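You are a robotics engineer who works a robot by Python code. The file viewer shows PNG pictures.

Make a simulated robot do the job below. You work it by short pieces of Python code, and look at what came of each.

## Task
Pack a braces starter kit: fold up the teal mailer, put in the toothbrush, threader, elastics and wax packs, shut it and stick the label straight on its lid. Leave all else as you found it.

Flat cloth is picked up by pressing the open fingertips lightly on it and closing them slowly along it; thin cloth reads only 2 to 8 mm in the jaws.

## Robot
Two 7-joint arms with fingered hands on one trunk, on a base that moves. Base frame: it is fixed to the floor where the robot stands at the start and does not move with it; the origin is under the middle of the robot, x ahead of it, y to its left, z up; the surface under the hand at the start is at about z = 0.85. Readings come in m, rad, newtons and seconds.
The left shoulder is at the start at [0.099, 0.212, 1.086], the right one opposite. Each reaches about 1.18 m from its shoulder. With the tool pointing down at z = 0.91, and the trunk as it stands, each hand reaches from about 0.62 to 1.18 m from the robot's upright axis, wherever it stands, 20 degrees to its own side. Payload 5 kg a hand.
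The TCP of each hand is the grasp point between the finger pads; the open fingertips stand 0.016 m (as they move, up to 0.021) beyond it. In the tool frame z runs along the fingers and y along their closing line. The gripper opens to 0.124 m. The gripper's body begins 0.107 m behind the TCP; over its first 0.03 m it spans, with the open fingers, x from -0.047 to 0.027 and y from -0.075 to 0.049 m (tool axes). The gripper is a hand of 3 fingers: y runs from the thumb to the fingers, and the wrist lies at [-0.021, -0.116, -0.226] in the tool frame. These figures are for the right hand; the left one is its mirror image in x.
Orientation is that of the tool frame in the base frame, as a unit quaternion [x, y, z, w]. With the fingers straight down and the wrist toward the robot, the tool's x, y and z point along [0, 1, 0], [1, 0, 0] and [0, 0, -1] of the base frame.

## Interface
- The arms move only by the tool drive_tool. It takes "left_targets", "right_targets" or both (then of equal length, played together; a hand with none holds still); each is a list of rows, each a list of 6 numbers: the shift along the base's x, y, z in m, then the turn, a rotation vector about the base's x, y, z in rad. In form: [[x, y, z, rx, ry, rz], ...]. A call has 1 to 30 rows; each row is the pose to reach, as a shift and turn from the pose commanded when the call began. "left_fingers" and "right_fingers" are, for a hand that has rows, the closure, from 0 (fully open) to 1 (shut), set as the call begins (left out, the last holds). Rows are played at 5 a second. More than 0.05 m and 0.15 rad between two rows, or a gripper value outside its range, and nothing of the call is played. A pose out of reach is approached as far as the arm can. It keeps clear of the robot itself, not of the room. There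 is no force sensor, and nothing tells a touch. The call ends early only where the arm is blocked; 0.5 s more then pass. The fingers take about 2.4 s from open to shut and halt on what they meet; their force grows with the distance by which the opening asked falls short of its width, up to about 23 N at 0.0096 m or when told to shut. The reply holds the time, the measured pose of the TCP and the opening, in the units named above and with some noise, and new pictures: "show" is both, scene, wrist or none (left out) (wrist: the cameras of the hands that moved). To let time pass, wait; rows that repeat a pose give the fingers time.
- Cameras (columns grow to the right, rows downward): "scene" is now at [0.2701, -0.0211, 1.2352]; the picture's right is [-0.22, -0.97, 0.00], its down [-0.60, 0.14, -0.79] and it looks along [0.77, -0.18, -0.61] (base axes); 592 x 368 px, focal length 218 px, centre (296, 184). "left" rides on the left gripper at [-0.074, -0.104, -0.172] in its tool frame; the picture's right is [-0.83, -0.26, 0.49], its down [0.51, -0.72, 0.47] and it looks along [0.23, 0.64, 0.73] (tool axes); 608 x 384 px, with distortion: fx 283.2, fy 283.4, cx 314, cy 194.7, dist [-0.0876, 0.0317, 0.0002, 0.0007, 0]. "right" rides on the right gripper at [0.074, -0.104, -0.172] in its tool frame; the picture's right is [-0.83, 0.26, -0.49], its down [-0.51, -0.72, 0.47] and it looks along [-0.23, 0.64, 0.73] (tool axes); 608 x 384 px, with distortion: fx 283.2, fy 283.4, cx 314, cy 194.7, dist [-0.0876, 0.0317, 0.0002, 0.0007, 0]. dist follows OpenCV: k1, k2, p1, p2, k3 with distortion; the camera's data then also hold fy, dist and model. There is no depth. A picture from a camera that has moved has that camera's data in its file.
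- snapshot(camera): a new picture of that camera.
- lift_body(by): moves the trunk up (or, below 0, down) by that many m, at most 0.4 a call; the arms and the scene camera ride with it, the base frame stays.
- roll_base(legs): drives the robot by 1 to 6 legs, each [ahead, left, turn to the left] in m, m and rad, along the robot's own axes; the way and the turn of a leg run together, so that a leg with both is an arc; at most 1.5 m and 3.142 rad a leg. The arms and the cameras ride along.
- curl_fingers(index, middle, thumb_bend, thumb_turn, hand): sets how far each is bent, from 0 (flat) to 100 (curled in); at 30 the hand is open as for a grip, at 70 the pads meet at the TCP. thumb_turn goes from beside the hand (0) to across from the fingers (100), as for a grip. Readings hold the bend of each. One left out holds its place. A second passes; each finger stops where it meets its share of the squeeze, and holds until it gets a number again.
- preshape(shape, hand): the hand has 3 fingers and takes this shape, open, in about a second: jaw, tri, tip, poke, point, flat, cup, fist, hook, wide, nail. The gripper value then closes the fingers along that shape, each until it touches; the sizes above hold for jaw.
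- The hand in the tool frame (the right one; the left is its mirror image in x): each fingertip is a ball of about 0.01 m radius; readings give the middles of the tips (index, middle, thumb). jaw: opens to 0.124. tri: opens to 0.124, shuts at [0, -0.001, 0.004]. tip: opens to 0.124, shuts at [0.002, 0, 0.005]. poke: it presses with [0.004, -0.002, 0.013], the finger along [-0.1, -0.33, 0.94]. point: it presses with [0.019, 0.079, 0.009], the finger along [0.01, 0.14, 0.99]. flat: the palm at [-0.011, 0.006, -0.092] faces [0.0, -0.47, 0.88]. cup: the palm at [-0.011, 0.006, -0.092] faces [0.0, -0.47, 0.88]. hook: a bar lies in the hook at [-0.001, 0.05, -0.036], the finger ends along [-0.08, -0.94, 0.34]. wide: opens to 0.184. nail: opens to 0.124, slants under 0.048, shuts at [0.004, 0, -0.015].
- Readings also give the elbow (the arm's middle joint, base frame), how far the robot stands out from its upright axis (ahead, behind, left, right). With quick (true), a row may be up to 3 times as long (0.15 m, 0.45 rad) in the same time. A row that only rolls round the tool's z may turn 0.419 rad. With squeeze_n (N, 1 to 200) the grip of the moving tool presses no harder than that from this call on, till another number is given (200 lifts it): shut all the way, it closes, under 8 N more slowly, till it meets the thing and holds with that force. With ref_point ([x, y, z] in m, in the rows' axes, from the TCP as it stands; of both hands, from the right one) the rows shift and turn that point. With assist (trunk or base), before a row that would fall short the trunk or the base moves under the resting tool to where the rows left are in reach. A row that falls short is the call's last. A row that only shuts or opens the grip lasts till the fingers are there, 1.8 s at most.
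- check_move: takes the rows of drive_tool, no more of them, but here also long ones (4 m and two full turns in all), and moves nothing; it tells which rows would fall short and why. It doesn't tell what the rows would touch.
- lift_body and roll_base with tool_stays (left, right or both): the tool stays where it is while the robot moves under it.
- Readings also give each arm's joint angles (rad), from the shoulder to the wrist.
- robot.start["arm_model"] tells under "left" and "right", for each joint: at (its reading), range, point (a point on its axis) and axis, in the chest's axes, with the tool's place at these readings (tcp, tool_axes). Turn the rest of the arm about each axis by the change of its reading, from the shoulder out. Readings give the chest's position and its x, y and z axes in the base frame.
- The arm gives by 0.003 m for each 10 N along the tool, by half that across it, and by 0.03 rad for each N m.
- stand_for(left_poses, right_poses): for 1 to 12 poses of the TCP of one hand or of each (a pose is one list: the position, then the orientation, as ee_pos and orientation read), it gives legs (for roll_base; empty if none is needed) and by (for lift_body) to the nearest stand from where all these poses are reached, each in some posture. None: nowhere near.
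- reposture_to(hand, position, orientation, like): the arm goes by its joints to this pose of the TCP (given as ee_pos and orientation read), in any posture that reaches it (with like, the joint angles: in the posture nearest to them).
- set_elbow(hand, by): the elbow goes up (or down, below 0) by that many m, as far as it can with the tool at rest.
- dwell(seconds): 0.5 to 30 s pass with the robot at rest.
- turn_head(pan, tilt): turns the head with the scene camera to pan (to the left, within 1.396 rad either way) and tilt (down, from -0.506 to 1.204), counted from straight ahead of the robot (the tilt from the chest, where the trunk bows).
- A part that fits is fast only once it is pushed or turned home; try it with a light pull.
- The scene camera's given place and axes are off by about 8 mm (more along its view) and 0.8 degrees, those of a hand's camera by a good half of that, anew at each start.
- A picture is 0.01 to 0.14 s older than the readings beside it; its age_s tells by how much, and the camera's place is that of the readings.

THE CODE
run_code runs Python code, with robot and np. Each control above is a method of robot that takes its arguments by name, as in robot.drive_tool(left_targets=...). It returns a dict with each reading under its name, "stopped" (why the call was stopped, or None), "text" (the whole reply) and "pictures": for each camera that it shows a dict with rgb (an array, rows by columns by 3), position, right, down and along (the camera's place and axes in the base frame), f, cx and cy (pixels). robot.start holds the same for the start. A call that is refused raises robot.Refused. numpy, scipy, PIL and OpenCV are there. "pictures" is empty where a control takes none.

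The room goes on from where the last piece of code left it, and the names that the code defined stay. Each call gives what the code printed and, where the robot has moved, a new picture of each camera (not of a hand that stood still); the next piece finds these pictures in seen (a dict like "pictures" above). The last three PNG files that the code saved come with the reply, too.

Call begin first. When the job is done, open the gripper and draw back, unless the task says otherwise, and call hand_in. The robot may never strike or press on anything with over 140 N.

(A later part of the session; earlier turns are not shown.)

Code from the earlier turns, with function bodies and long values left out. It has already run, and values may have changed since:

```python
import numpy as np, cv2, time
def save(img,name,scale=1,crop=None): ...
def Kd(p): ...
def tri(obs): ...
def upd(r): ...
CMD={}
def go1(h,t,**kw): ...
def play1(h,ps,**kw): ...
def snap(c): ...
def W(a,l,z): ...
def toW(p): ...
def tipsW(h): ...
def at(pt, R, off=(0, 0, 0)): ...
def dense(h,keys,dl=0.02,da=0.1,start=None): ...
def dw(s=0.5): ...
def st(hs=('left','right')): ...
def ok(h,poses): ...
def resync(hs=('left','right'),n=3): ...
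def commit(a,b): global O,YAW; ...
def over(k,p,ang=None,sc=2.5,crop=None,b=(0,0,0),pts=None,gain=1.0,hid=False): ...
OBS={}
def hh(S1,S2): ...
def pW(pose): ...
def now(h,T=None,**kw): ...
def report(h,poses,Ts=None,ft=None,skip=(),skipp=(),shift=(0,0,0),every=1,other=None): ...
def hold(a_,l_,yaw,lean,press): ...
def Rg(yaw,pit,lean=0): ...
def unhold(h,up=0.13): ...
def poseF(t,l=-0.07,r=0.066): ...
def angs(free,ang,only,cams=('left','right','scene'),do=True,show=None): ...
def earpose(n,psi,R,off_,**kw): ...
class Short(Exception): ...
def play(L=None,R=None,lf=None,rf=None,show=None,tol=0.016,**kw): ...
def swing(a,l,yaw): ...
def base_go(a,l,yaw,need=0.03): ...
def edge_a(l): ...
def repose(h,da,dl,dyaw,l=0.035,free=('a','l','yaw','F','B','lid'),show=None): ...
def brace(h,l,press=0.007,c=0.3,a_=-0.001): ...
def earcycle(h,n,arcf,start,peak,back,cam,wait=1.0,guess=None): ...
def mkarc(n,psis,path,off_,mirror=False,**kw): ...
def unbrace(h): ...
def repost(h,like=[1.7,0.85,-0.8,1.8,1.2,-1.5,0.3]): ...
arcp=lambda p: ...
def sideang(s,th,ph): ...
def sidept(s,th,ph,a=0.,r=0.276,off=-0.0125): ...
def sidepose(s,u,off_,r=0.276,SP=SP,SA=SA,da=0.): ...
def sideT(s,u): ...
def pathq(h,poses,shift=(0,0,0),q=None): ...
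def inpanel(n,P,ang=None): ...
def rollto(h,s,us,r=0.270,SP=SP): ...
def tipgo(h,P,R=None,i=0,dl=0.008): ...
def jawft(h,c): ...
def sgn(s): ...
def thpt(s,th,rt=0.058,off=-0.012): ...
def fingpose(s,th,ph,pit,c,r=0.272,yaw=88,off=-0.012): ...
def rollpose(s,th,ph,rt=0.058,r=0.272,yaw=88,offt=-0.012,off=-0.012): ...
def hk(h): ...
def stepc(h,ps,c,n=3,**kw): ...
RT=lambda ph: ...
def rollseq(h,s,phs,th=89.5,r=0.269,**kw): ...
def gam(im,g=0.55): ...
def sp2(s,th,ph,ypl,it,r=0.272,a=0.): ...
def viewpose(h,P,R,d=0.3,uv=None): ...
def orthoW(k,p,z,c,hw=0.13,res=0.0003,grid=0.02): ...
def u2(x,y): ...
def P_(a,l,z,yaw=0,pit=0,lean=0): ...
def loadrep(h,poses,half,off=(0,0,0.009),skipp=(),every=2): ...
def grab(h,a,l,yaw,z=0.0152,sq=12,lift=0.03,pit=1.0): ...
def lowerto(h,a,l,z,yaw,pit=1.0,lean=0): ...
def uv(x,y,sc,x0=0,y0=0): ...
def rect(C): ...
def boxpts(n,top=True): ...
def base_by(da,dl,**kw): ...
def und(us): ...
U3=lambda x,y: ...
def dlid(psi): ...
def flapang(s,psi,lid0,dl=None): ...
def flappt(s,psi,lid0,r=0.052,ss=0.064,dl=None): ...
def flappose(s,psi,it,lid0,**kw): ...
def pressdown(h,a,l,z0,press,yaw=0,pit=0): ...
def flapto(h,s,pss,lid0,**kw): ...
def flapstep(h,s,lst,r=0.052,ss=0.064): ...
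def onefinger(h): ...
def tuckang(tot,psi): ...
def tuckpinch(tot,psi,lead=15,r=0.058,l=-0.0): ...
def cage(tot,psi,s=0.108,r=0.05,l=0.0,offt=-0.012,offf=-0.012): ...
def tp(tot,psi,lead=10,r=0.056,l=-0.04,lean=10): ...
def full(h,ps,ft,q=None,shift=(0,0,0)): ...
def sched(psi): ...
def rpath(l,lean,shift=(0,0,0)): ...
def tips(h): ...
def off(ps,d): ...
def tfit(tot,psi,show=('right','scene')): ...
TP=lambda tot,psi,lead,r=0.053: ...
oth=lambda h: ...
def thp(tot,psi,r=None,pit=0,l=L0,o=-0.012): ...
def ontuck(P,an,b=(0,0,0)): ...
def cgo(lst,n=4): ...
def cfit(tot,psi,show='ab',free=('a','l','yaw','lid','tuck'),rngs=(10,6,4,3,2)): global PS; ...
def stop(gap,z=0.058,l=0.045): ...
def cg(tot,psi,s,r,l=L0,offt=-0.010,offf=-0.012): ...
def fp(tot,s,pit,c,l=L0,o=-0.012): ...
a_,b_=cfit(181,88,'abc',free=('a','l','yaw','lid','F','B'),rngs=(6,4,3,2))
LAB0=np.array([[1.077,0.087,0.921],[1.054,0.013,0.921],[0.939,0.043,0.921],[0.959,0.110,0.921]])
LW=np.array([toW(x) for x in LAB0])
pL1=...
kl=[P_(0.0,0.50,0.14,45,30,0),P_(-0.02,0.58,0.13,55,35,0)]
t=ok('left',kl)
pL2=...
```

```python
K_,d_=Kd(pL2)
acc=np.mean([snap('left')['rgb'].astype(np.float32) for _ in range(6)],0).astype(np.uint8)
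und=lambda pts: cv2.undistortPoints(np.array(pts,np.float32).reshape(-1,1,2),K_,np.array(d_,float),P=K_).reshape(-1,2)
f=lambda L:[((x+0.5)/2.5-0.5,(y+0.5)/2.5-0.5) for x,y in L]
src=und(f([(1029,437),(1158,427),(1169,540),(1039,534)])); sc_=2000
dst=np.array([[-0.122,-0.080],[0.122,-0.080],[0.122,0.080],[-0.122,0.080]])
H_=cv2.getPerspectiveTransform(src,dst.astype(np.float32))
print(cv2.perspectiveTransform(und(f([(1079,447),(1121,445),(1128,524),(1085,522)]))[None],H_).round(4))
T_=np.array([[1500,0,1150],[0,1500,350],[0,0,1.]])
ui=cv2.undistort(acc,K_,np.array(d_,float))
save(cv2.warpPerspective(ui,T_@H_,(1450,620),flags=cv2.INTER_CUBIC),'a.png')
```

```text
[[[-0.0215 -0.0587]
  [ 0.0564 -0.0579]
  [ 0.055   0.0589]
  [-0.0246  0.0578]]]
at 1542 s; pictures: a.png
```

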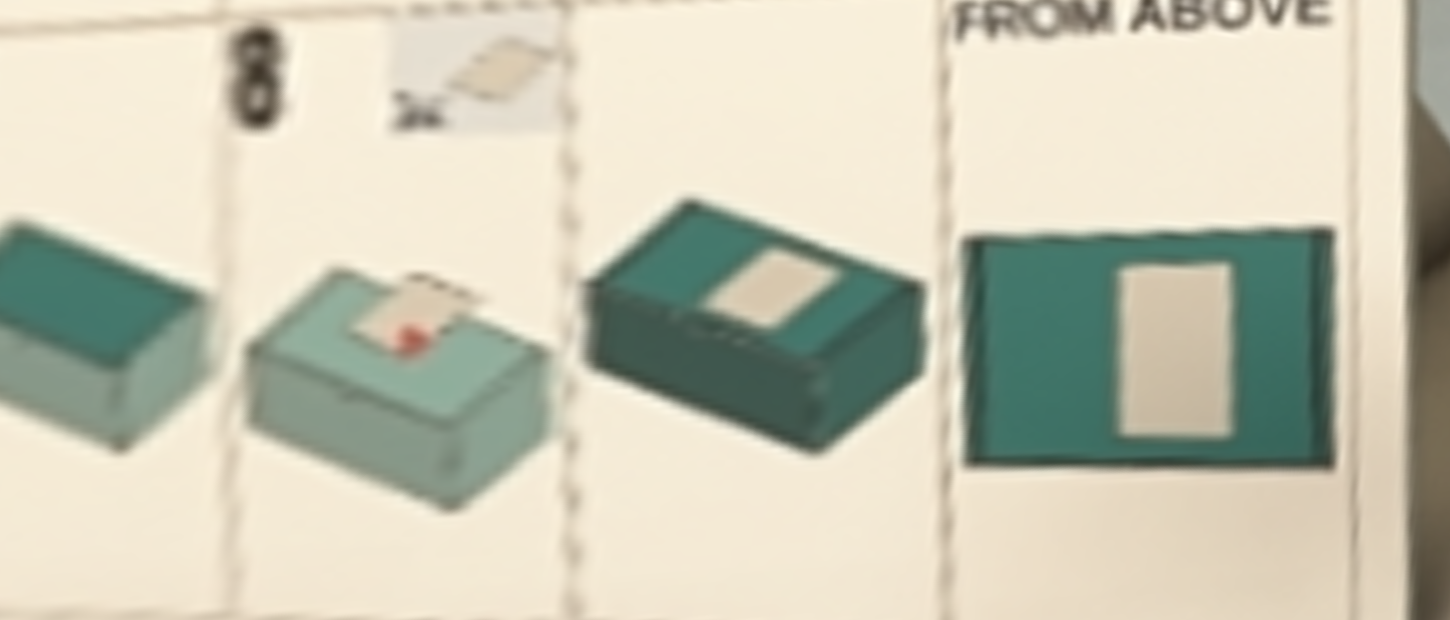

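```python
def avg(k,n=4):
    p=snap(k); p=dict(p); p['rgb']=np.mean([p['rgb'].astype(np.float32)]+[snap(k)['rgb'].astype(np.float32) for _ in range(n-1)],0).astype(np.uint8); return p
kl=[P_(0.0,0.48,0.16,30,25,0),P_(0.10,0.42,0.19,5,5,0),P_(0.19,0.42,0.17,0,-8,0)]
report('left',dense('left',kl),every=4); t=ok('left',kl); print(t)
k2=[P_(0.10,0.40,0.15,0,25,0),P_(0.10,0.40,0.11,0,55,0)]
report('left',k2)
if t.startswith('every'):
    play1('left',dense('left',kl)); dw(0.6); now('left'); st(['left'])
    pL3=avg('left'); save(cv2.resize(pL3['rgb'],None,fx=2.5,fy=2.5,interpolation=cv2.INTER_CUBIC),'a.png')
```

```text
0 ik 0.000 mg 0.38 [ 1.6  1.2 -1.2  1.9  0.2 -1.6  1.6] card/idxT:89 table/thbT:95 card2/idxT:138 
4 ik 0.000 mg 0.52 [ 1.7  1.2 -1.2  2.   0.3 -1.4  1.4] card/idxT:91 table/thbT:120 card2/idxT:127 
8 ik 0.000 mg 0.67 [ 1.8  1.1 -1.2  1.8  0.6 -1.2  1.1] card/midT:92 card2/mid:100 table/thbT:146 
12 ik 0.000 mg 0.81 [ 1.9  1.  -1.2  1.5  1.  -1.2  0.7] card2/mid:111 label/idxT:116 disp/idxT:124 
16 ik 0.000 mg 0.75 [ 1.9  0.7 -1.2  1.1  1.2 -1.3  0.4] disp/idxT:83 label/idxT:86 card2/palm:107 
17 ik 0.000 mg 0.73 [ 2.   0.7 -1.2  1.   1.2 -1.3  0.3] disp/idxT:77 label/idxT:79 card2/palm:103 
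every row is in reach
0 ik 0.000 mg 0.77 [ 1.8  1.1 -1.3  1.7  0.6 -0.8  1. ] label/idxT:90 disp/midT:105 table/thbT:116 
1 ik 0.000 mg 0.73 [ 1.3  1.1 -1.   1.8 -0.6 -0.7  1.8] table/thbT:58 label/idxT:79 disp/midT:99 
left disp/idxT:78 label/idxT:79 card2/palm:105 card/midT:128
left W [0.1903 0.4182 0.1706] err mm [ 0.3 -1.8  0.6] rot [-0.   0.1 -0. ] gap 0.074 bend [46.0, 46.0, 46.0, 100.0] 
   tips [[0.2351, 0.4098, 0.1596], [0.2352, 0.4345, 0.1595], [0.1424, 0.4187, 0.174]] 
   q [1.958, 0.667, -1.169, 0.942, 1.173, -1.286, 0.257] elb [-0.32  0.52  0.33]
at 1547 s; pictures: scene, left, a.png
```

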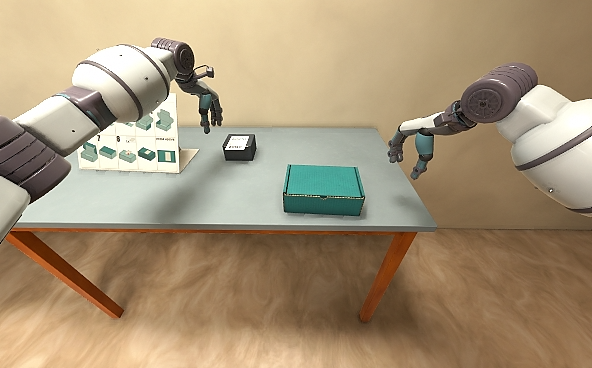

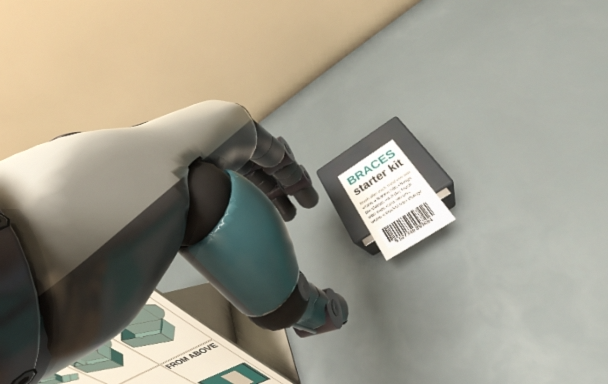

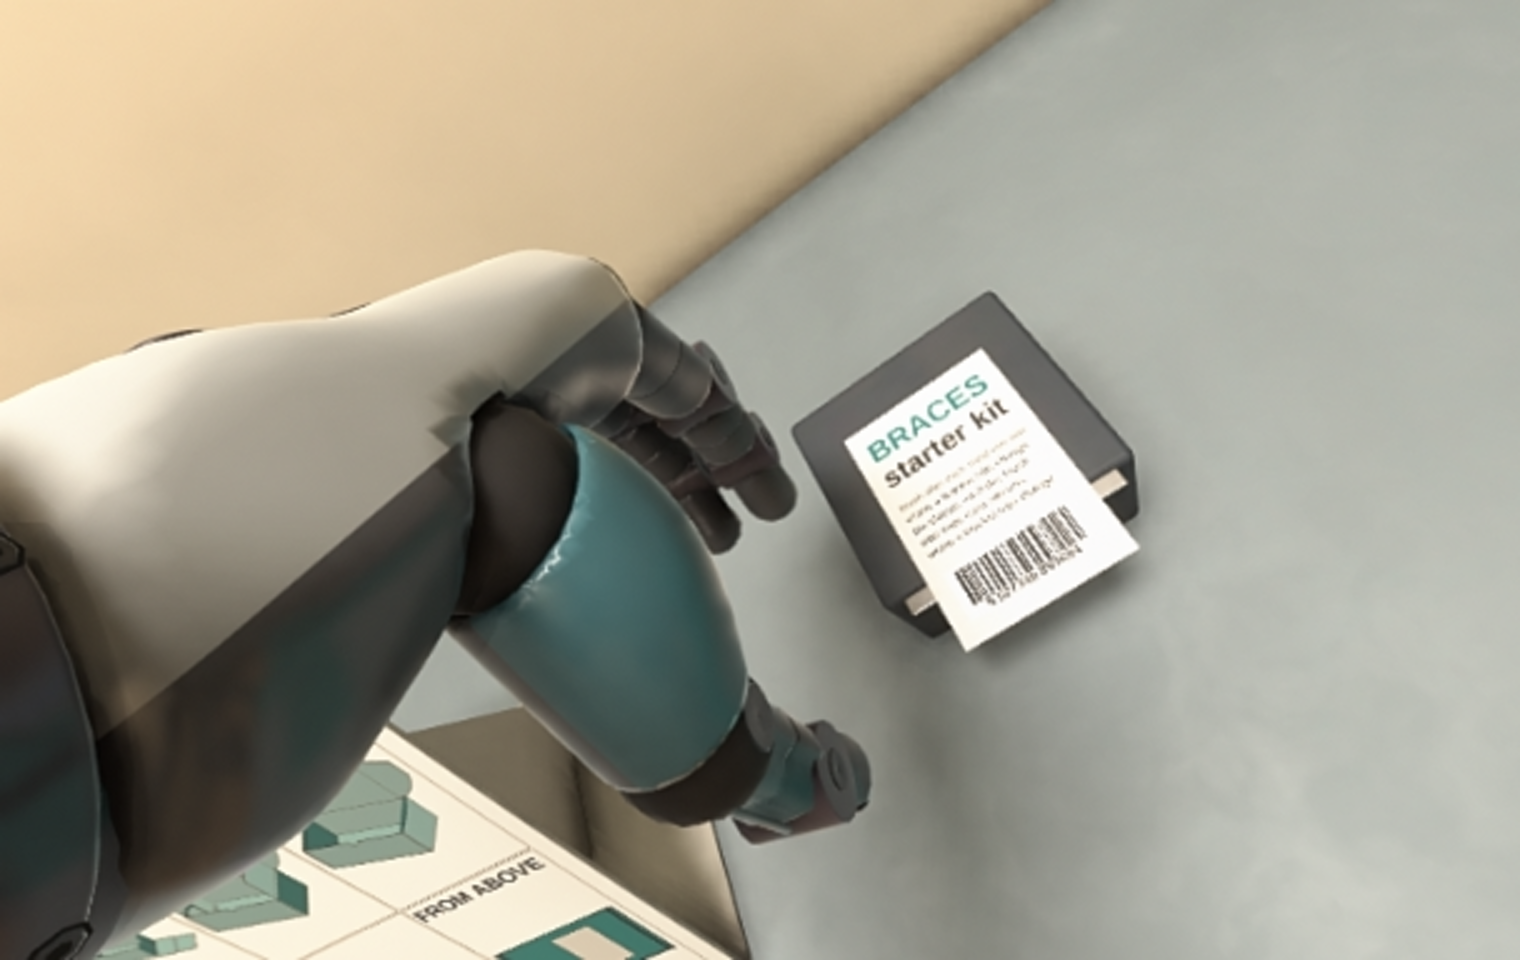

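```python
k2=[P_(0.10,0.40,0.16,0,20,0),P_(0.11,0.39,0.10,0,57,0)]
t=ok('left',k2); print(t)
if t.startswith('every'):
    play1('left',dense('left',k2),lf=0.7); dw(0.6); now('left'); st(['left'])
    pL4=avg('left'); save(cv2.resize(pL4['rgb'],None,fx=2.5,fy=2.5,interpolation=cv2.INTER_CUBIC),'a.png')
    pR4=avg('right'); pS4=avg('scene'); save(cv2.resize(pS4['rgb'][90:250,60:300],None,fx=6,fy=6,interpolation=cv2.INTER_CUBIC),'b.png')
```

```text
every row is in reach
left label/idxT:60 table/thbT:61 disp/midT:85 card/mid:146
left W [0.1105 0.3902 0.0994] err mm [ 0.5  0.2 -0.6] rot [ 0.1 -0.1  0.2] gap 0.0366 bend [58.0, 58.0, 59.0, 100.0] 
   tips [[0.1299, 0.3828, 0.1199], [0.1302, 0.4046, 0.1218], [0.0979, 0.3895, 0.072]] 
   q [1.136, 0.977, -0.815, 1.744, -0.613, -0.604, 1.684] elb [-0.52  0.63  0.14]
at 1551 s; pictures: scene, left, a.png, b.png
```

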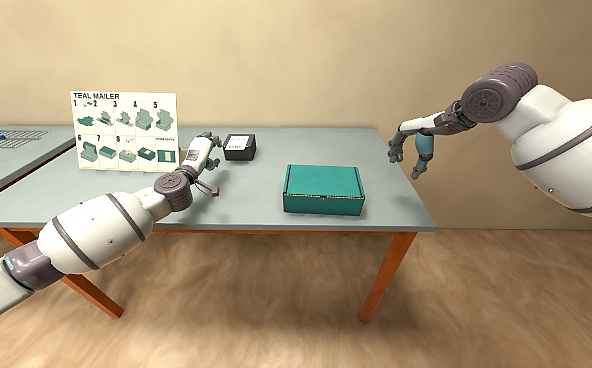

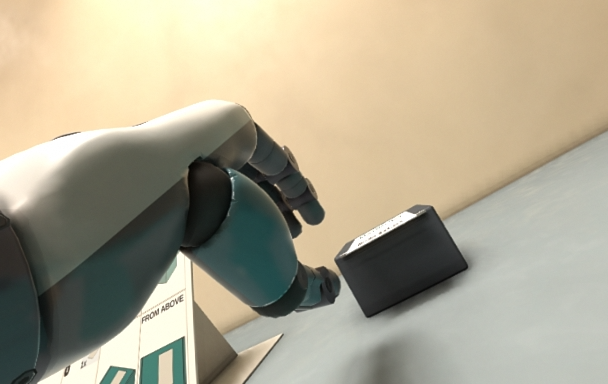

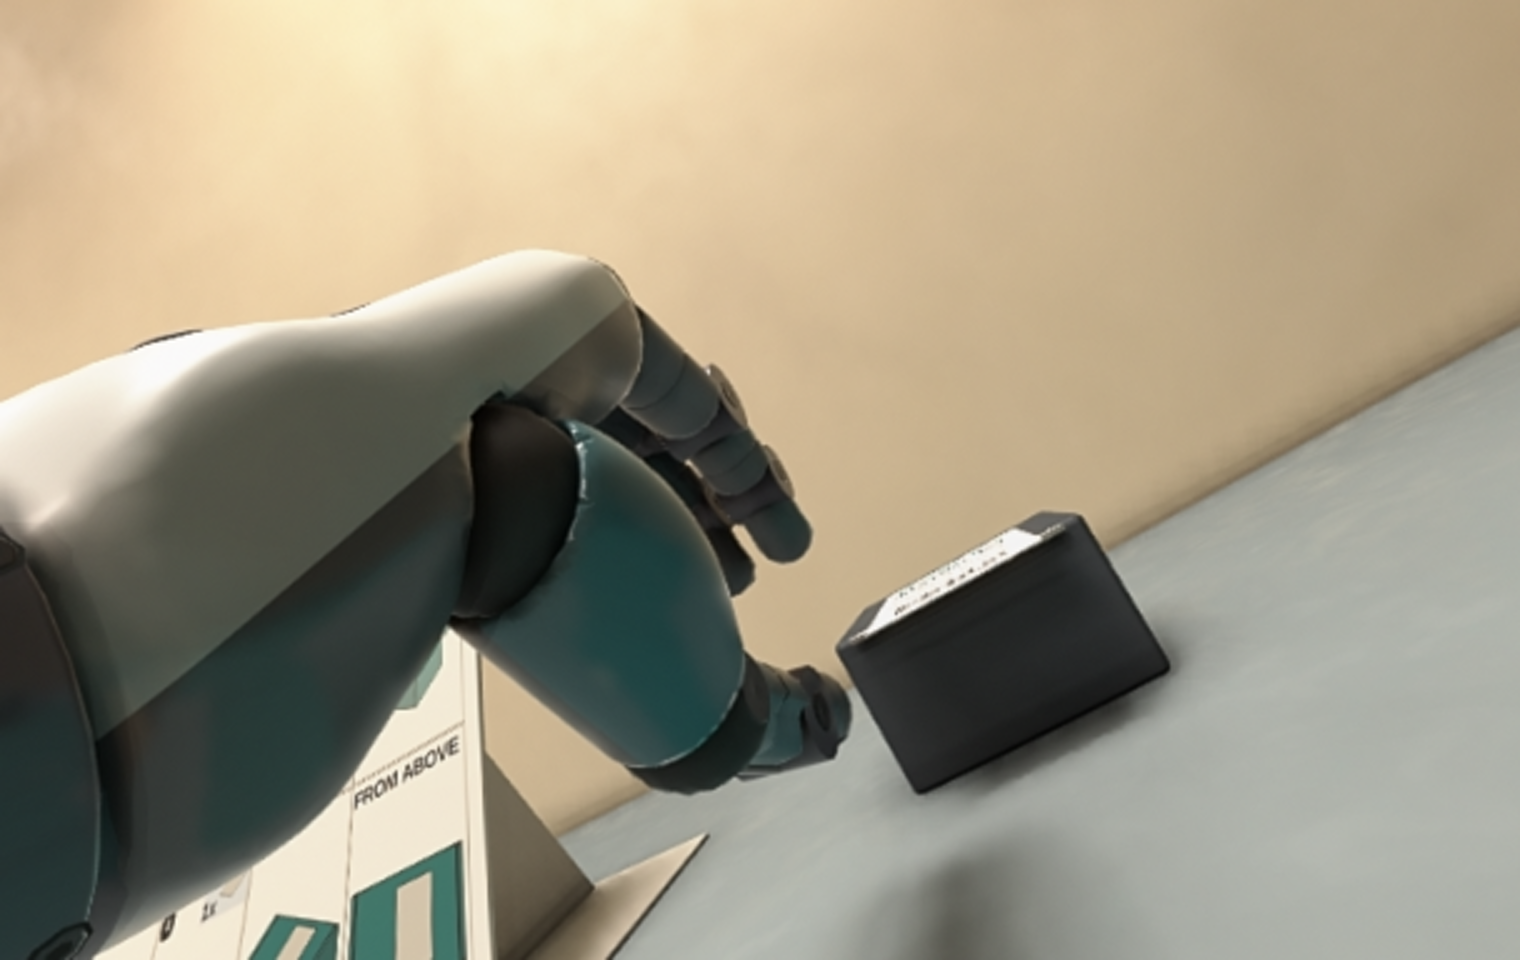

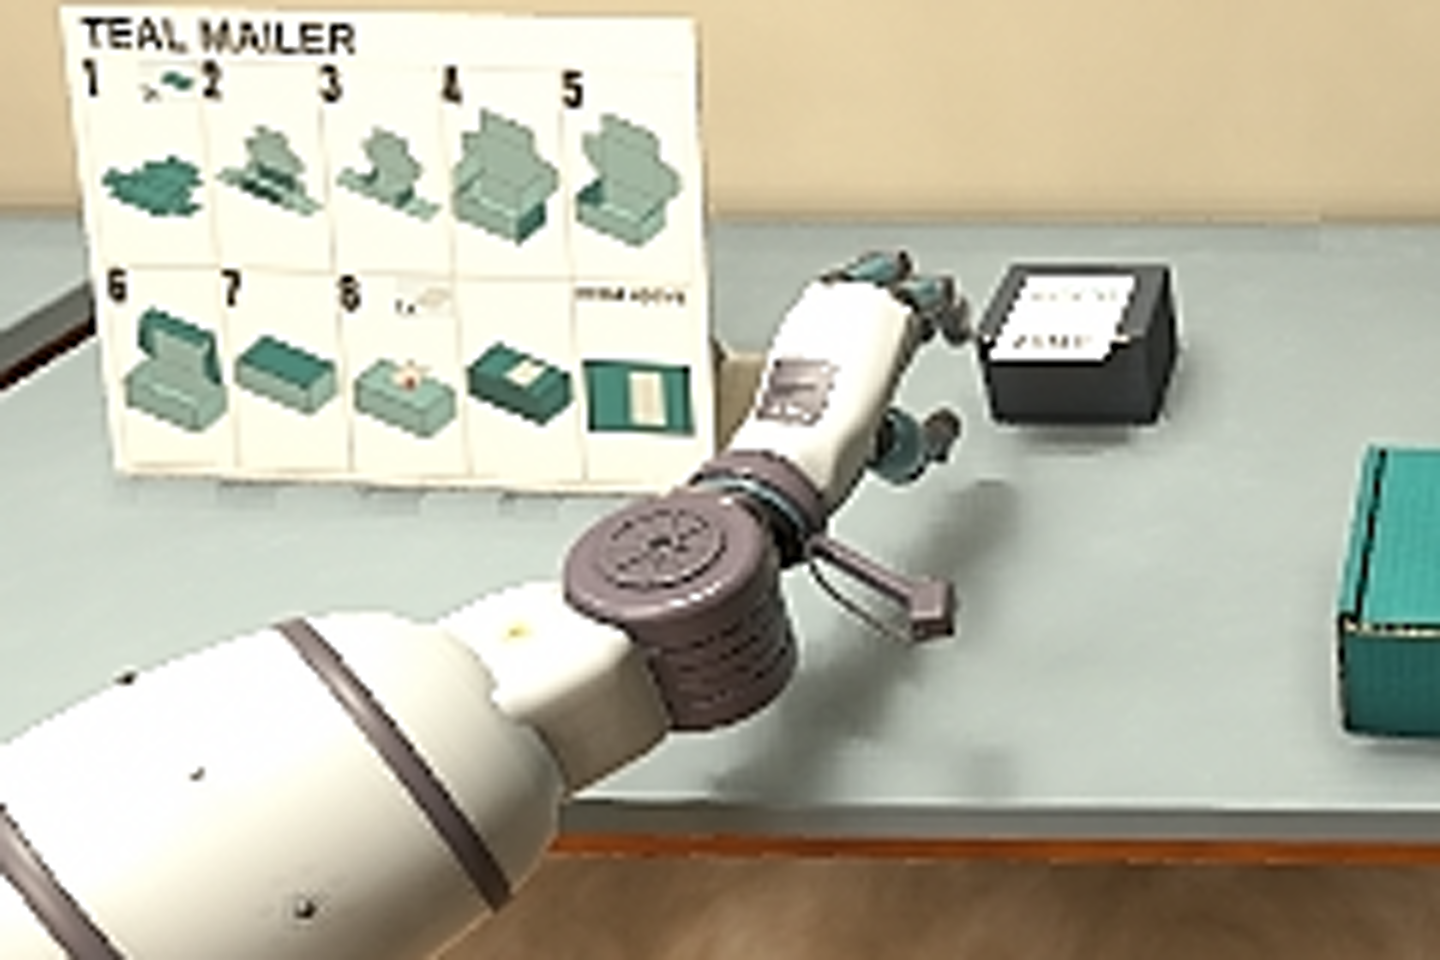

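```python
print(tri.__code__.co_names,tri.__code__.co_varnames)
u25=lambda x,y:((x+0.5)/2.5-0.5,(y+0.5)/2.5-0.5)
OB={'TL':[(918,386),(844,440),(886,601)],'TR':[(1049,320),(980,349),(1011,529)],'BR':[(1123,432),(1139,548),(1042,542)],'BL':[(942,513),(966,652),(860,637)],
 'barL':[(914,493),(908,608),(848,642)],'barR':[(1131,392),(1124,477),(1063,527)],'dNL':[(893,492),(888,606),(836,648)],'dNR':[(1146,375),(1133,452),(1084,516)],'dFR':[(1076,287),(989,292),(1044,512)],'dbL':[(964,587),(930,637),(917,795)],'dbR':[(1195,490),(1139,514),(1171,667)]}
TR_={}
for k,o in OB.items():
    r=tri([(p,u25(*x)) for p,x in zip((pL1,pL3,pL4),o)]); P=r[0] if isinstance(r,tuple) else r
    TR_[k]=toW(P); print(k,TR_[k].round(4),r[1:] if isinstance(r,tuple) else '')
LW=np.array([TR_[k] for k in ('TL','TR','BR','BL')]); rect(LW); LABB=np.array([W(*x) for x in LW])
```

```text
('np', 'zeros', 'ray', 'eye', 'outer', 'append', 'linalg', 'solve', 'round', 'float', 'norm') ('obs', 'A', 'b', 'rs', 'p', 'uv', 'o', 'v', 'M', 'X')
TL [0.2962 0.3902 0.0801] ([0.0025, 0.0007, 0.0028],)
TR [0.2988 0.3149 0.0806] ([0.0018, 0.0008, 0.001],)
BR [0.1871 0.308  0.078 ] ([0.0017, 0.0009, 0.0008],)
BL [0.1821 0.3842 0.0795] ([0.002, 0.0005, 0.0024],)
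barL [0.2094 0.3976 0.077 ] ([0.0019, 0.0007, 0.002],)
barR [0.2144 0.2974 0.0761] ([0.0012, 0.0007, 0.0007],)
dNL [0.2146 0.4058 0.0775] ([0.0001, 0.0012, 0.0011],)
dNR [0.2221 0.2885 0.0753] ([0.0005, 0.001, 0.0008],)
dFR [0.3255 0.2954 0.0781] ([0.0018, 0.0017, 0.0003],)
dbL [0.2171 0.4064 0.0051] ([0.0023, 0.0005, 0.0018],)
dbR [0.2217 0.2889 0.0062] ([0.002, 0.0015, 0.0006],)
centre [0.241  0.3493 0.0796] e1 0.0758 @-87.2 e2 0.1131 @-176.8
at 1551 s; pictures: none, as the robot has not moved
```

```python
print({k:type(v) for k,v in OBS.items()} if isinstance(OBS,dict) else OBS)
LY=3.2; NE=np.array([0.1846,0.346,0.077]); eL=np.array([np.cos(np.radians(LY)),np.sin(np.radians(LY)),0])
def lp(s,dz=0,pit=60): return at(NE+eL*s+[0,0,dz],Rg(LY,pit,0),(0.003,0,0.0045))
report('left',[lp(-0.03),lp(0.018)],ft=jawft('left',0.8)); report('left',[lp(0.018)],ft=jawft('left',1.0)); report('left',[lp(0.018,pit=63)],ft=jawft('left',1.0),skip=('label',))
for R,d,uv_ in [(Rg(50,25,0),0.4,(200,200)),(Rg(60,30,0),0.35,(200,200)),(Rg(60,40,0),0.35,(220,220))]:
    ps=viewpose('right',NE,R,d=d,uv=uv_); print(pW(ps)[0].round(3),(pW(ps)[0]+R.apply([0.074,-0.104,-0.172])).round(3)); report('right',[ps],other=full('left',lp(0.018),None)[0])
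pl=at(np.array([-0.04,-0.018,0.111]),Rg(0,72,0),(0.003,0,0.0045))
for sh in [(0,0,0),(-0.08,0,0),(-0.05,-0.1,0)]: report('left',[lp(0.018),lp(-0.03,0.06),at(np.array([0.0,0.2,0.17]),Rg(0,65,0)),pl],ft=jawft('left',1.0),shift=sh)
```

```text
{'disp': <class 'tuple'>, 'label': <class 'tuple'>, 'table': <class 'tuple'>, 'wall': <class 'tuple'>, 'card': <class 'tuple'>, 'tb': <class 'tuple'>, 'card2': <class 'tuple'>, 'packs': <class 'tuple'>}
0 ik 0.000 mg 0.88 [ 1.2  0.8 -0.8  1.6 -0.8 -0.7  1.7] label/midT:19 table/wrist:42 disp/midT:44 
1 ik 0.000 mg 1.03 [ 1.2  0.7 -0.8  1.5 -0.8 -0.6  1.7] label/thb:-0 disp/thbT:14 table/arm:23 
0 ik 0.000 mg 1.03 [ 1.2  0.7 -0.8  1.5 -0.8 -0.6  1.7] label/thb:-12 disp/midT:5 table/arm:23 
0 ik 0.000 mg 1.05 [ 1.2  0.7 -0.8  1.5 -0.9 -0.6  1.8] label/thb:-12 disp/midT:6 table/arm:11 
[0.168 0.156 0.198] [0.004 0.076 0.31 ]
0 ik 0.000 mg 0.63 [ 1.7  0.2 -0.9  1.2  1.2 -0.9 -0.2] SL/thbT:102 B/thbT:104 spL/thbT:104 hh 135
[0.214 0.187 0.159] [0.062 0.071 0.256]
0 ik 0.000 mg 0.47 [ 1.7  0.1 -0.8  0.8  1.5 -0.8 -0.8] spR/arm:102 IR/arm:102 SR/arm:103 hh 101
[0.182 0.193 0.145] [0.023 0.066 0.21 ]
0 ik 0.000 mg 0.56 [ 1.6  0.2 -0.8  1.   1.6 -0.7 -0.8] SR/arm:45 spR/arm:45 IR/arm:45 hh 89
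0 ik 0.000 mg 1.03 [ 1.2  0.7 -0.8  1.5 -0.8 -0.6  1.7] label/thb:-12 disp/midT:5 table/arm:23 
1 ik 0.000 mg 0.82 [ 1.2  0.8 -0.8  1.7 -0.6 -0.7  1.6] label/thbT:56 disp/thbT:77 table/arm:84 
2 ik 0.000 mg 0.39 [ 1.1  0.8 -0.9  2.1 -0.7 -1.   1.5] SL/thbT:96 spL/thbT:96 IL/thbT:101 
3 ik 0.000 mg 0.57 [ 1.1  0.4 -1.1  1.9 -1.1 -1.2  1.4] lid/thbT:7 F/thb:8 tuck/thb:10 
0 ik 0.000 mg 0.98 [ 1.3  0.6 -0.8  1.2 -0.9 -0.4  1.8] label/thb:-12 disp/midT:5 table/arm:28 
1 ik 0.000 mg 1.07 [ 1.3  0.7 -0.8  1.4 -0.6 -0.6  1.6] label/thbT:56 disp/thbT:77 table/arm:89 
2 ik 0.000 mg 0.59 [ 1.2  0.7 -0.9  1.9 -0.7 -0.9  1.5] SL/thbT:96 spL/thbT:96 IL/thbT:101 
3 ik 0.000 mg 0.74 [ 1.1  0.3 -1.   1.8 -1.1 -1.1  1.5] lid/thbT:7 F/thb:8 tuck/thb:10 
0 ik 0.000 mg 1.10 [ 1.3  0.7 -0.7  1.2 -1.  -0.3  1.9] label/thb:-12 disp/midT:5 table/arm:31 
1 ik 0.000 mg 1.04 [ 1.3  0.9 -0.8  1.5 -0.7 -0.5  1.7] label/thbT:56 disp/thbT:77 table/arm:98 
2 ik 0.000 mg 0.52 [ 1.1  0.9 -0.8  2.  -0.7 -0.8  1.6] SL/thbT:96 spL/thbT:96 IL/thbT:101 
3 ik 0.000 mg 0.58 [ 1.1  0.5 -1.   1.9 -1.1 -1.   1.5] lid/thbT:7 F/thb:8 tuck/thb:10
at 1551 s; pictures: none, as the robot has not moved
```

```python
o_=OBS.pop('packs'); OBS.pop('tb'); print(OBS['disp'],OBS['label'])
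vr=viewpose('right',NE,Rg(55,30,0),d=0.36,uv=(190,200))
kr=[P_(0.0,-0.15,0.22,30,10,0),P_(0.08,0.02,0.22,45,20,0),vr]
report('right',dense('right',kr),every=6,other=oth('left')); t=ok('right',kr); print(t)
if t.startswith('every'):
    play1('right',dense('right',kr),rf=0.9)
    r=upd(robot.set_elbow(hand='left',by=0.05)); print(r['stopped']); resync(['left'])
    go1('left',lp(-0.035,0.012),lf=0.78,dl=0.015); dw(0.5); now('left'); 
    go1('left',lp(-0.025,0.0),dl=0.008); dw(0.6); now('left'); st(); print(hh(oth('left'),oth('right')))
    pR5=avg('right'); pL5=avg('left')
    save(over('right',pR5,sc=2.5,pts=np.vstack([tipsW('left'),LW])),'a.png'); save(over('left',pL5,sc=2.5,pts=np.vstack([tipsW('left'),LW])),'b.png')
```

```text
(array([1.0368, 0.0563, 0.8857]), np.float64(-11.809614440240955), array([0.0553, 0.0608, 0.0357])) (array([1.0072, 0.0634, 0.9213]), np.float64(-11.809614440240955), array([0.055, 0.037, 0.001]))
0 ik 0.000 mg 0.66 [ 1.6  0.9 -0.8  1.9  1.1 -1.3  0.4] SR/idxT:99 spR/idxT:99 IR/idxT:102 hh 481
6 ik 0.000 mg 0.72 [ 1.6  0.8 -0.8  1.8  1.1 -1.2  0.2] SR/thbT:111 spR/thbT:111 IR/thbT:112 hh 410
12 ik 0.000 mg 0.87 [ 1.6  0.6 -0.9  1.6  1.1 -1.1  0.1] lid/thbT:108 B/thbT:113 dR/thbT:126 hh 338
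18 ik 0.000 mg 0.80 [ 1.7  0.4 -0.9  1.4  1.2 -0.9 -0.1] B/thbT:88 lid/thbT:88 dL/thbT:106 hh 258
24 ik 0.000 mg 0.58 [ 1.7  0.2 -0.8  1.   1.3 -0.8 -0.5] SR/arm:100 spR/arm:100 IR/arm:100 hh 192
25 ik 0.000 mg 0.53 [ 1.7  0.1 -0.8  1.   1.4 -0.8 -0.6] spR/arm:98 IR/arm:98 SR/arm:98 hh 184
every row is in reach
None
left label/idxT:34 table/wrist:53 disp/idxT:57 spL/cam:109
left label/idxT:17 disp/idxT:40 table/wrist:42 SL/cam:111
left W [0.1547 0.3411 0.079 ] err mm [-1.2 -0.3 -0.2] rot [ 0.1  0.  -0.3] gap 0.0279 bend [62.0, 61.0, 61.0, 100.0] 
   tips [[0.1711, 0.3348, 0.0961], [0.1702, 0.357, 0.097], [0.1461, 0.3404, 0.0557]] 
   q [1.321, 0.874, -1.072, 1.618, -0.747, -0.747, 1.841] elb [-0.46  0.59  0.15]
right W [0.2036 0.1749 0.1687] err mm [-1.8  0.   0.8] rot [-0.1  0.   0. ] gap 0.011 bend [65.0, 65.0, 66.0, 100.0] 
   tips [[0.2059, 0.1924, 0.172], [0.2252, 0.18, 0.1724], [0.1953, 0.163, 0.1554]] 
   q [1.693, 0.133, -0.826, 0.967, 1.377, -0.789, -0.564] elb [-0.28 -0.22  0.21]
0.1357597232469629
at 1563 s; pictures: scene, right, left, a.png, b.png
```

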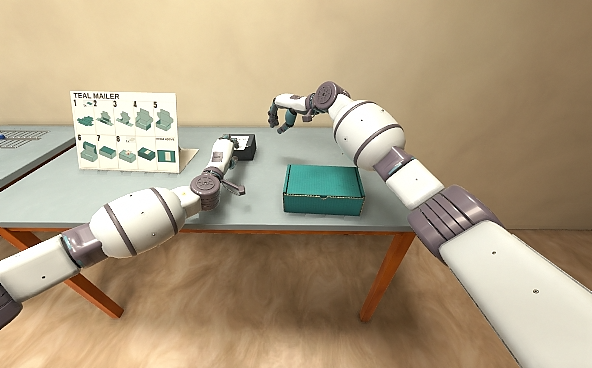

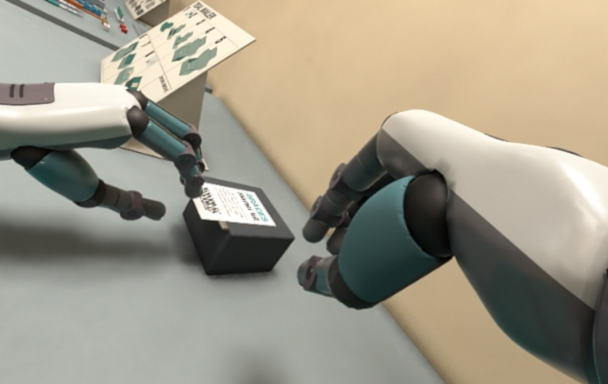

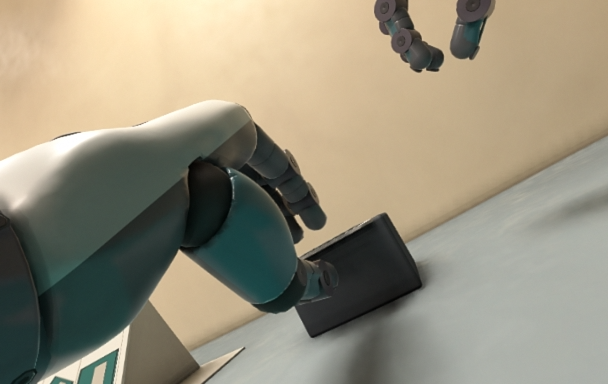

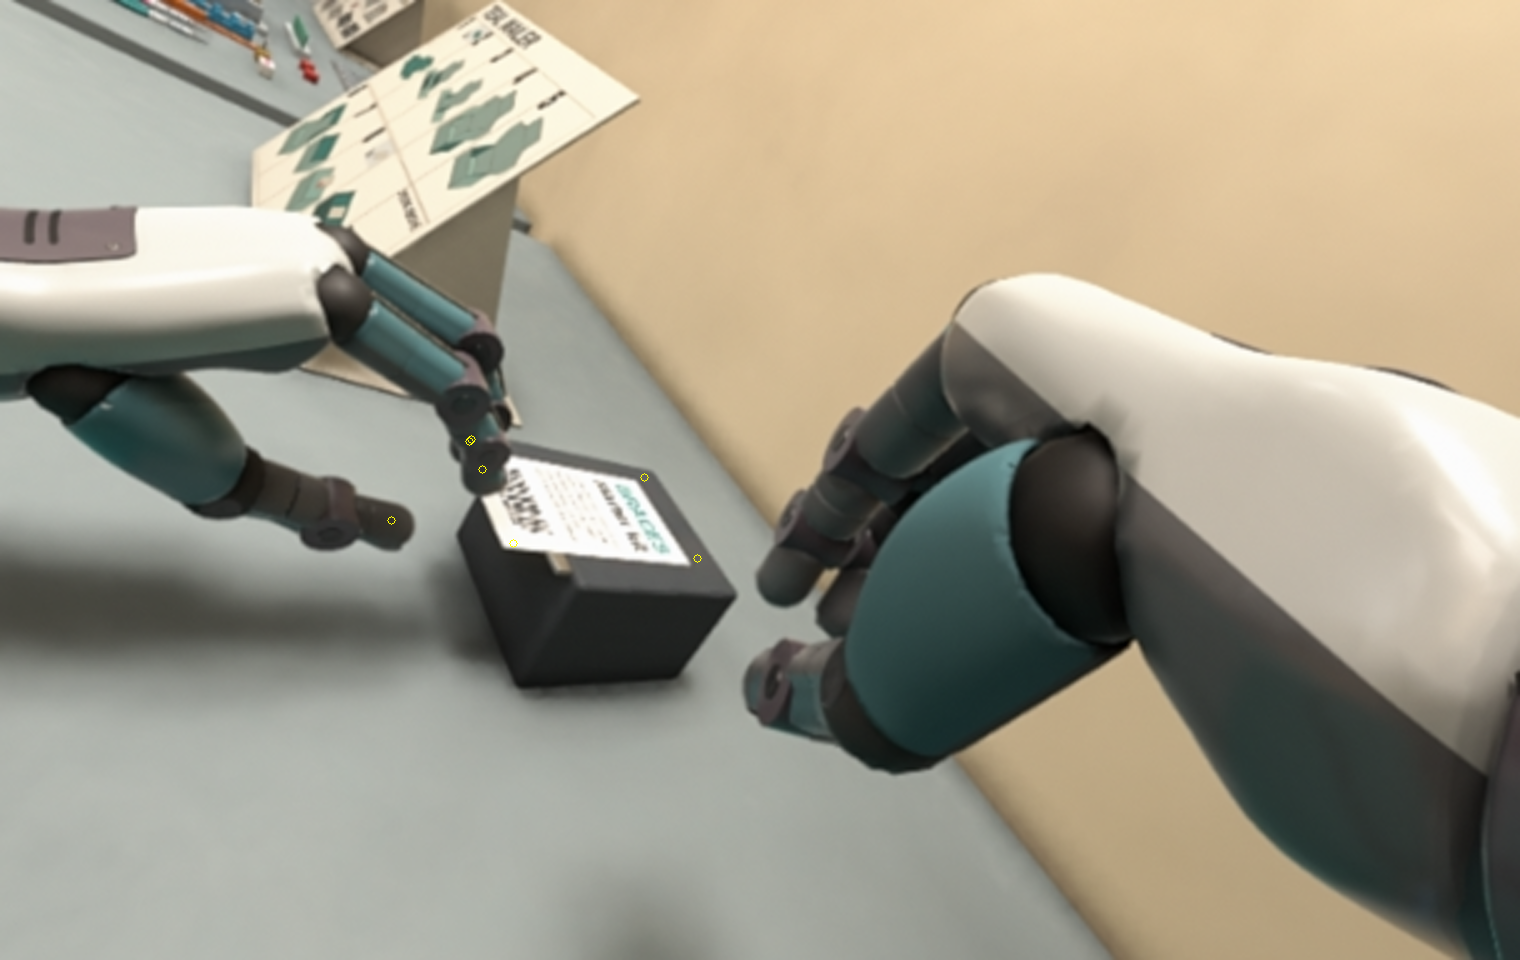

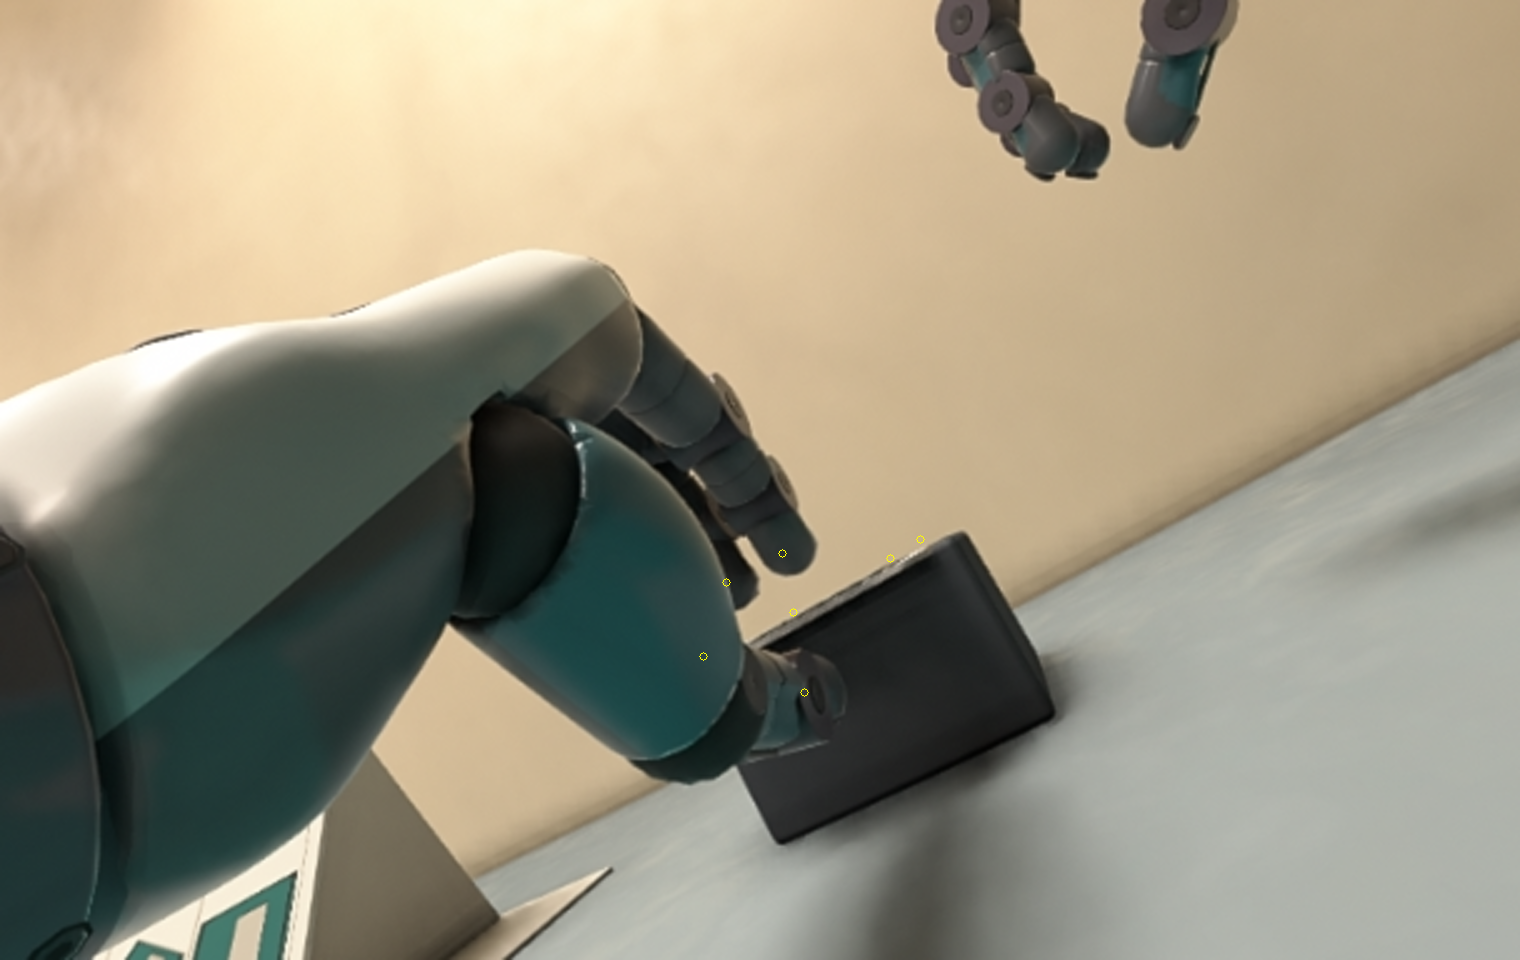

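```python
NE=np.array([0.1835,0.346,0.0735])
def lview(f1='a',f2='b',pts=None,cr=(110,130,330,290),cl=(230,150,450,350)):
    global pR5,pL5
    pR5=avg('right',3); pL5=avg('left',3)
    save(cv2.resize(pR5['rgb'][cr[1]:cr[3],cr[0]:cr[2]],None,fx=5.5,fy=5.5,interpolation=cv2.INTER_CUBIC),f1+'.png')
    save(cv2.resize(gam(pL5['rgb'][cl[1]:cl[3],cl[0]:cl[2]]),None,fx=4.5,fy=4.5,interpolation=cv2.INTER_CUBIC),f2+'.png')
go1('left',lp(0.017),dl=0.006); dw(0.6); now('left'); st(['left']); lview()
```

```text
left label/thb:7 disp/idxT:10 table/arm:33 SL/cam:113
left W [0.1955 0.3432 0.0748] err mm [-1.3 -0.5 -1. ] rot [ 0.1  0.  -0.3] gap 0.0279 bend [62.0, 61.0, 61.0, 100.0] 
   tips [[0.2118, 0.3369, 0.0919], [0.211, 0.3591, 0.0928], [0.1869, 0.3425, 0.0515]] 
   q [1.356, 0.81, -1.065, 1.487, -0.78, -0.679, 1.869] elb [-0.44  0.57  0.14]
at 1566 s; pictures: scene, left, a.png, b.png
```

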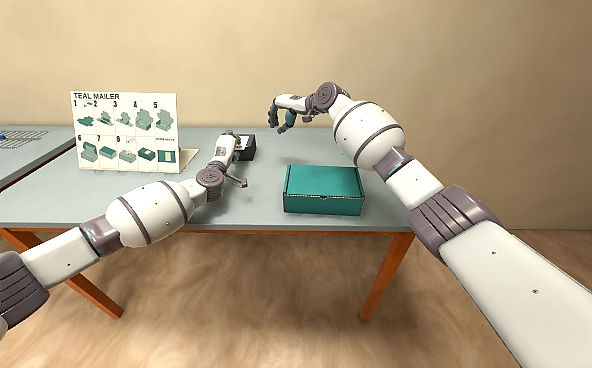

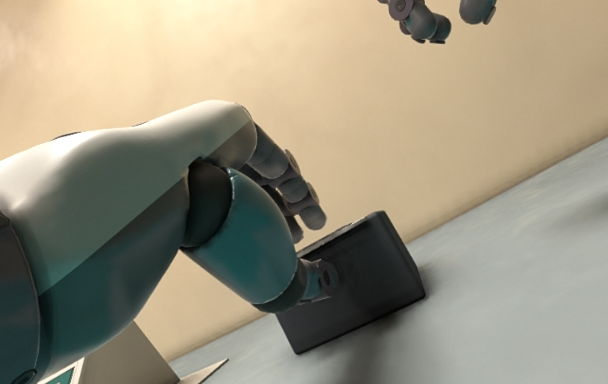

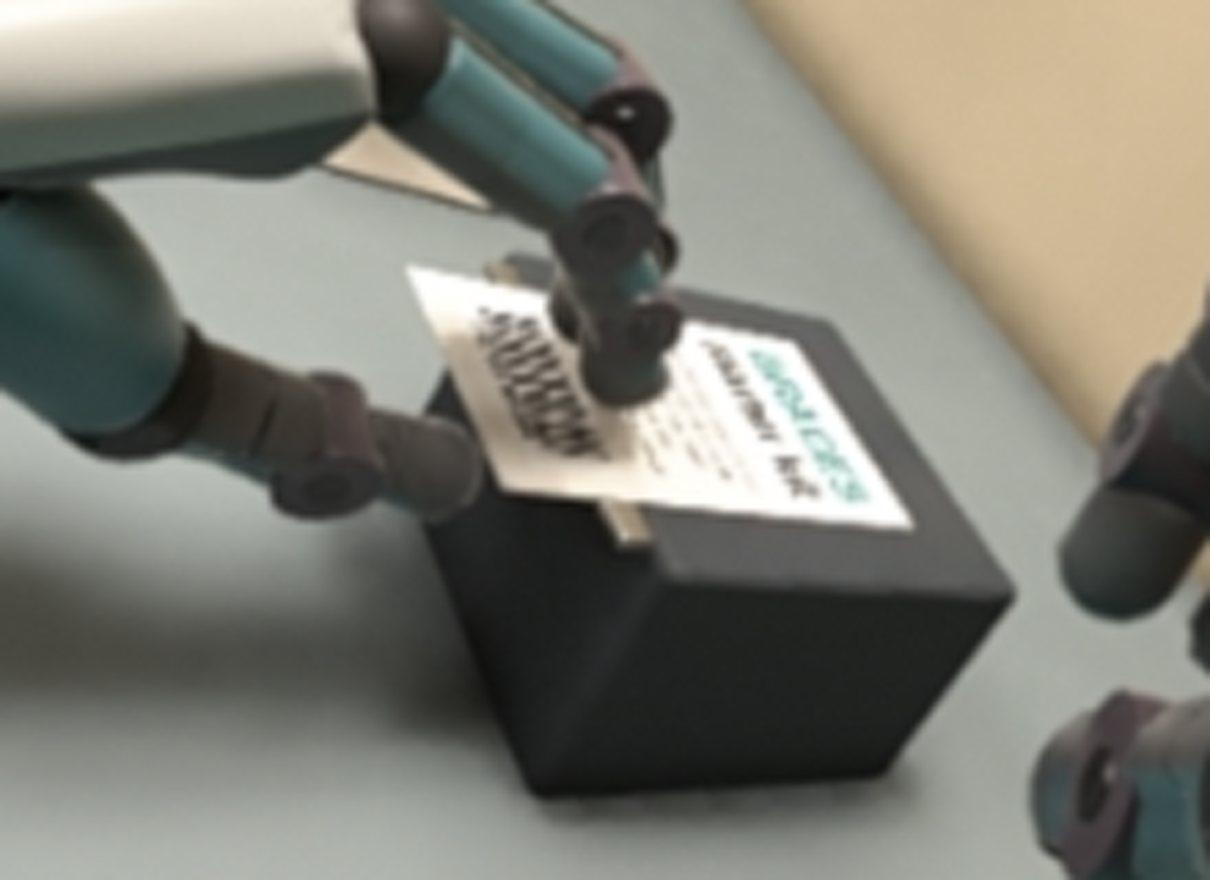

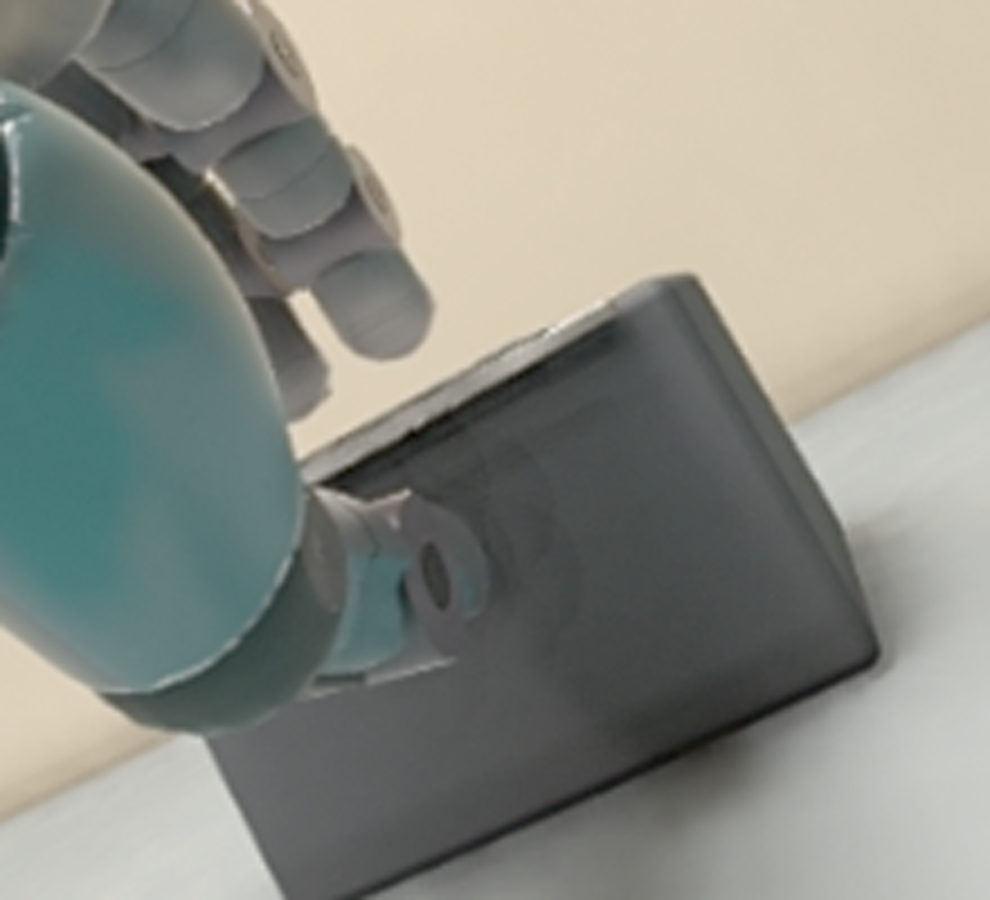

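```python
go1('left',lp(0.019,0.001),dl=0.004)
play1('left',[CMD['left']]*3,lf=0.87); dw(0.5); st(['left'])
play1('left',[CMD['left']]*3,lf=0.935); dw(0.6); st(['left']); lview()
```

```text
left W [0.1974 0.3449 0.0762] err mm [-1.3  1.  -0.5] rot [ 0.1  0.  -0.3] gap 0.0149 bend [65.0, 65.0, 65.0, 100.0] 
   tips [[0.2104, 0.3379, 0.0886], [0.209, 0.3601, 0.0904], [0.1912, 0.3443, 0.0577]] 
   q [1.36, 0.806, -1.063, 1.482, -0.778, -0.675, 1.869] elb [-0.44  0.57  0.14]
left W [0.1974 0.3449 0.0762] err mm [-1.3  1.  -0.5] rot [ 0.1  0.  -0.3] gap 0.0059 bend [67.0, 67.0, 68.0, 100.0] 
   tips [[0.2096, 0.3376, 0.0853], [0.2079, 0.36, 0.0855], [0.1931, 0.3446, 0.0611]] 
   q [1.36, 0.806, -1.063, 1.482, -0.778, -0.675, 1.869] elb [-0.44  0.57  0.14]
at 1570 s; pictures: scene, left, a.png, b.png
```

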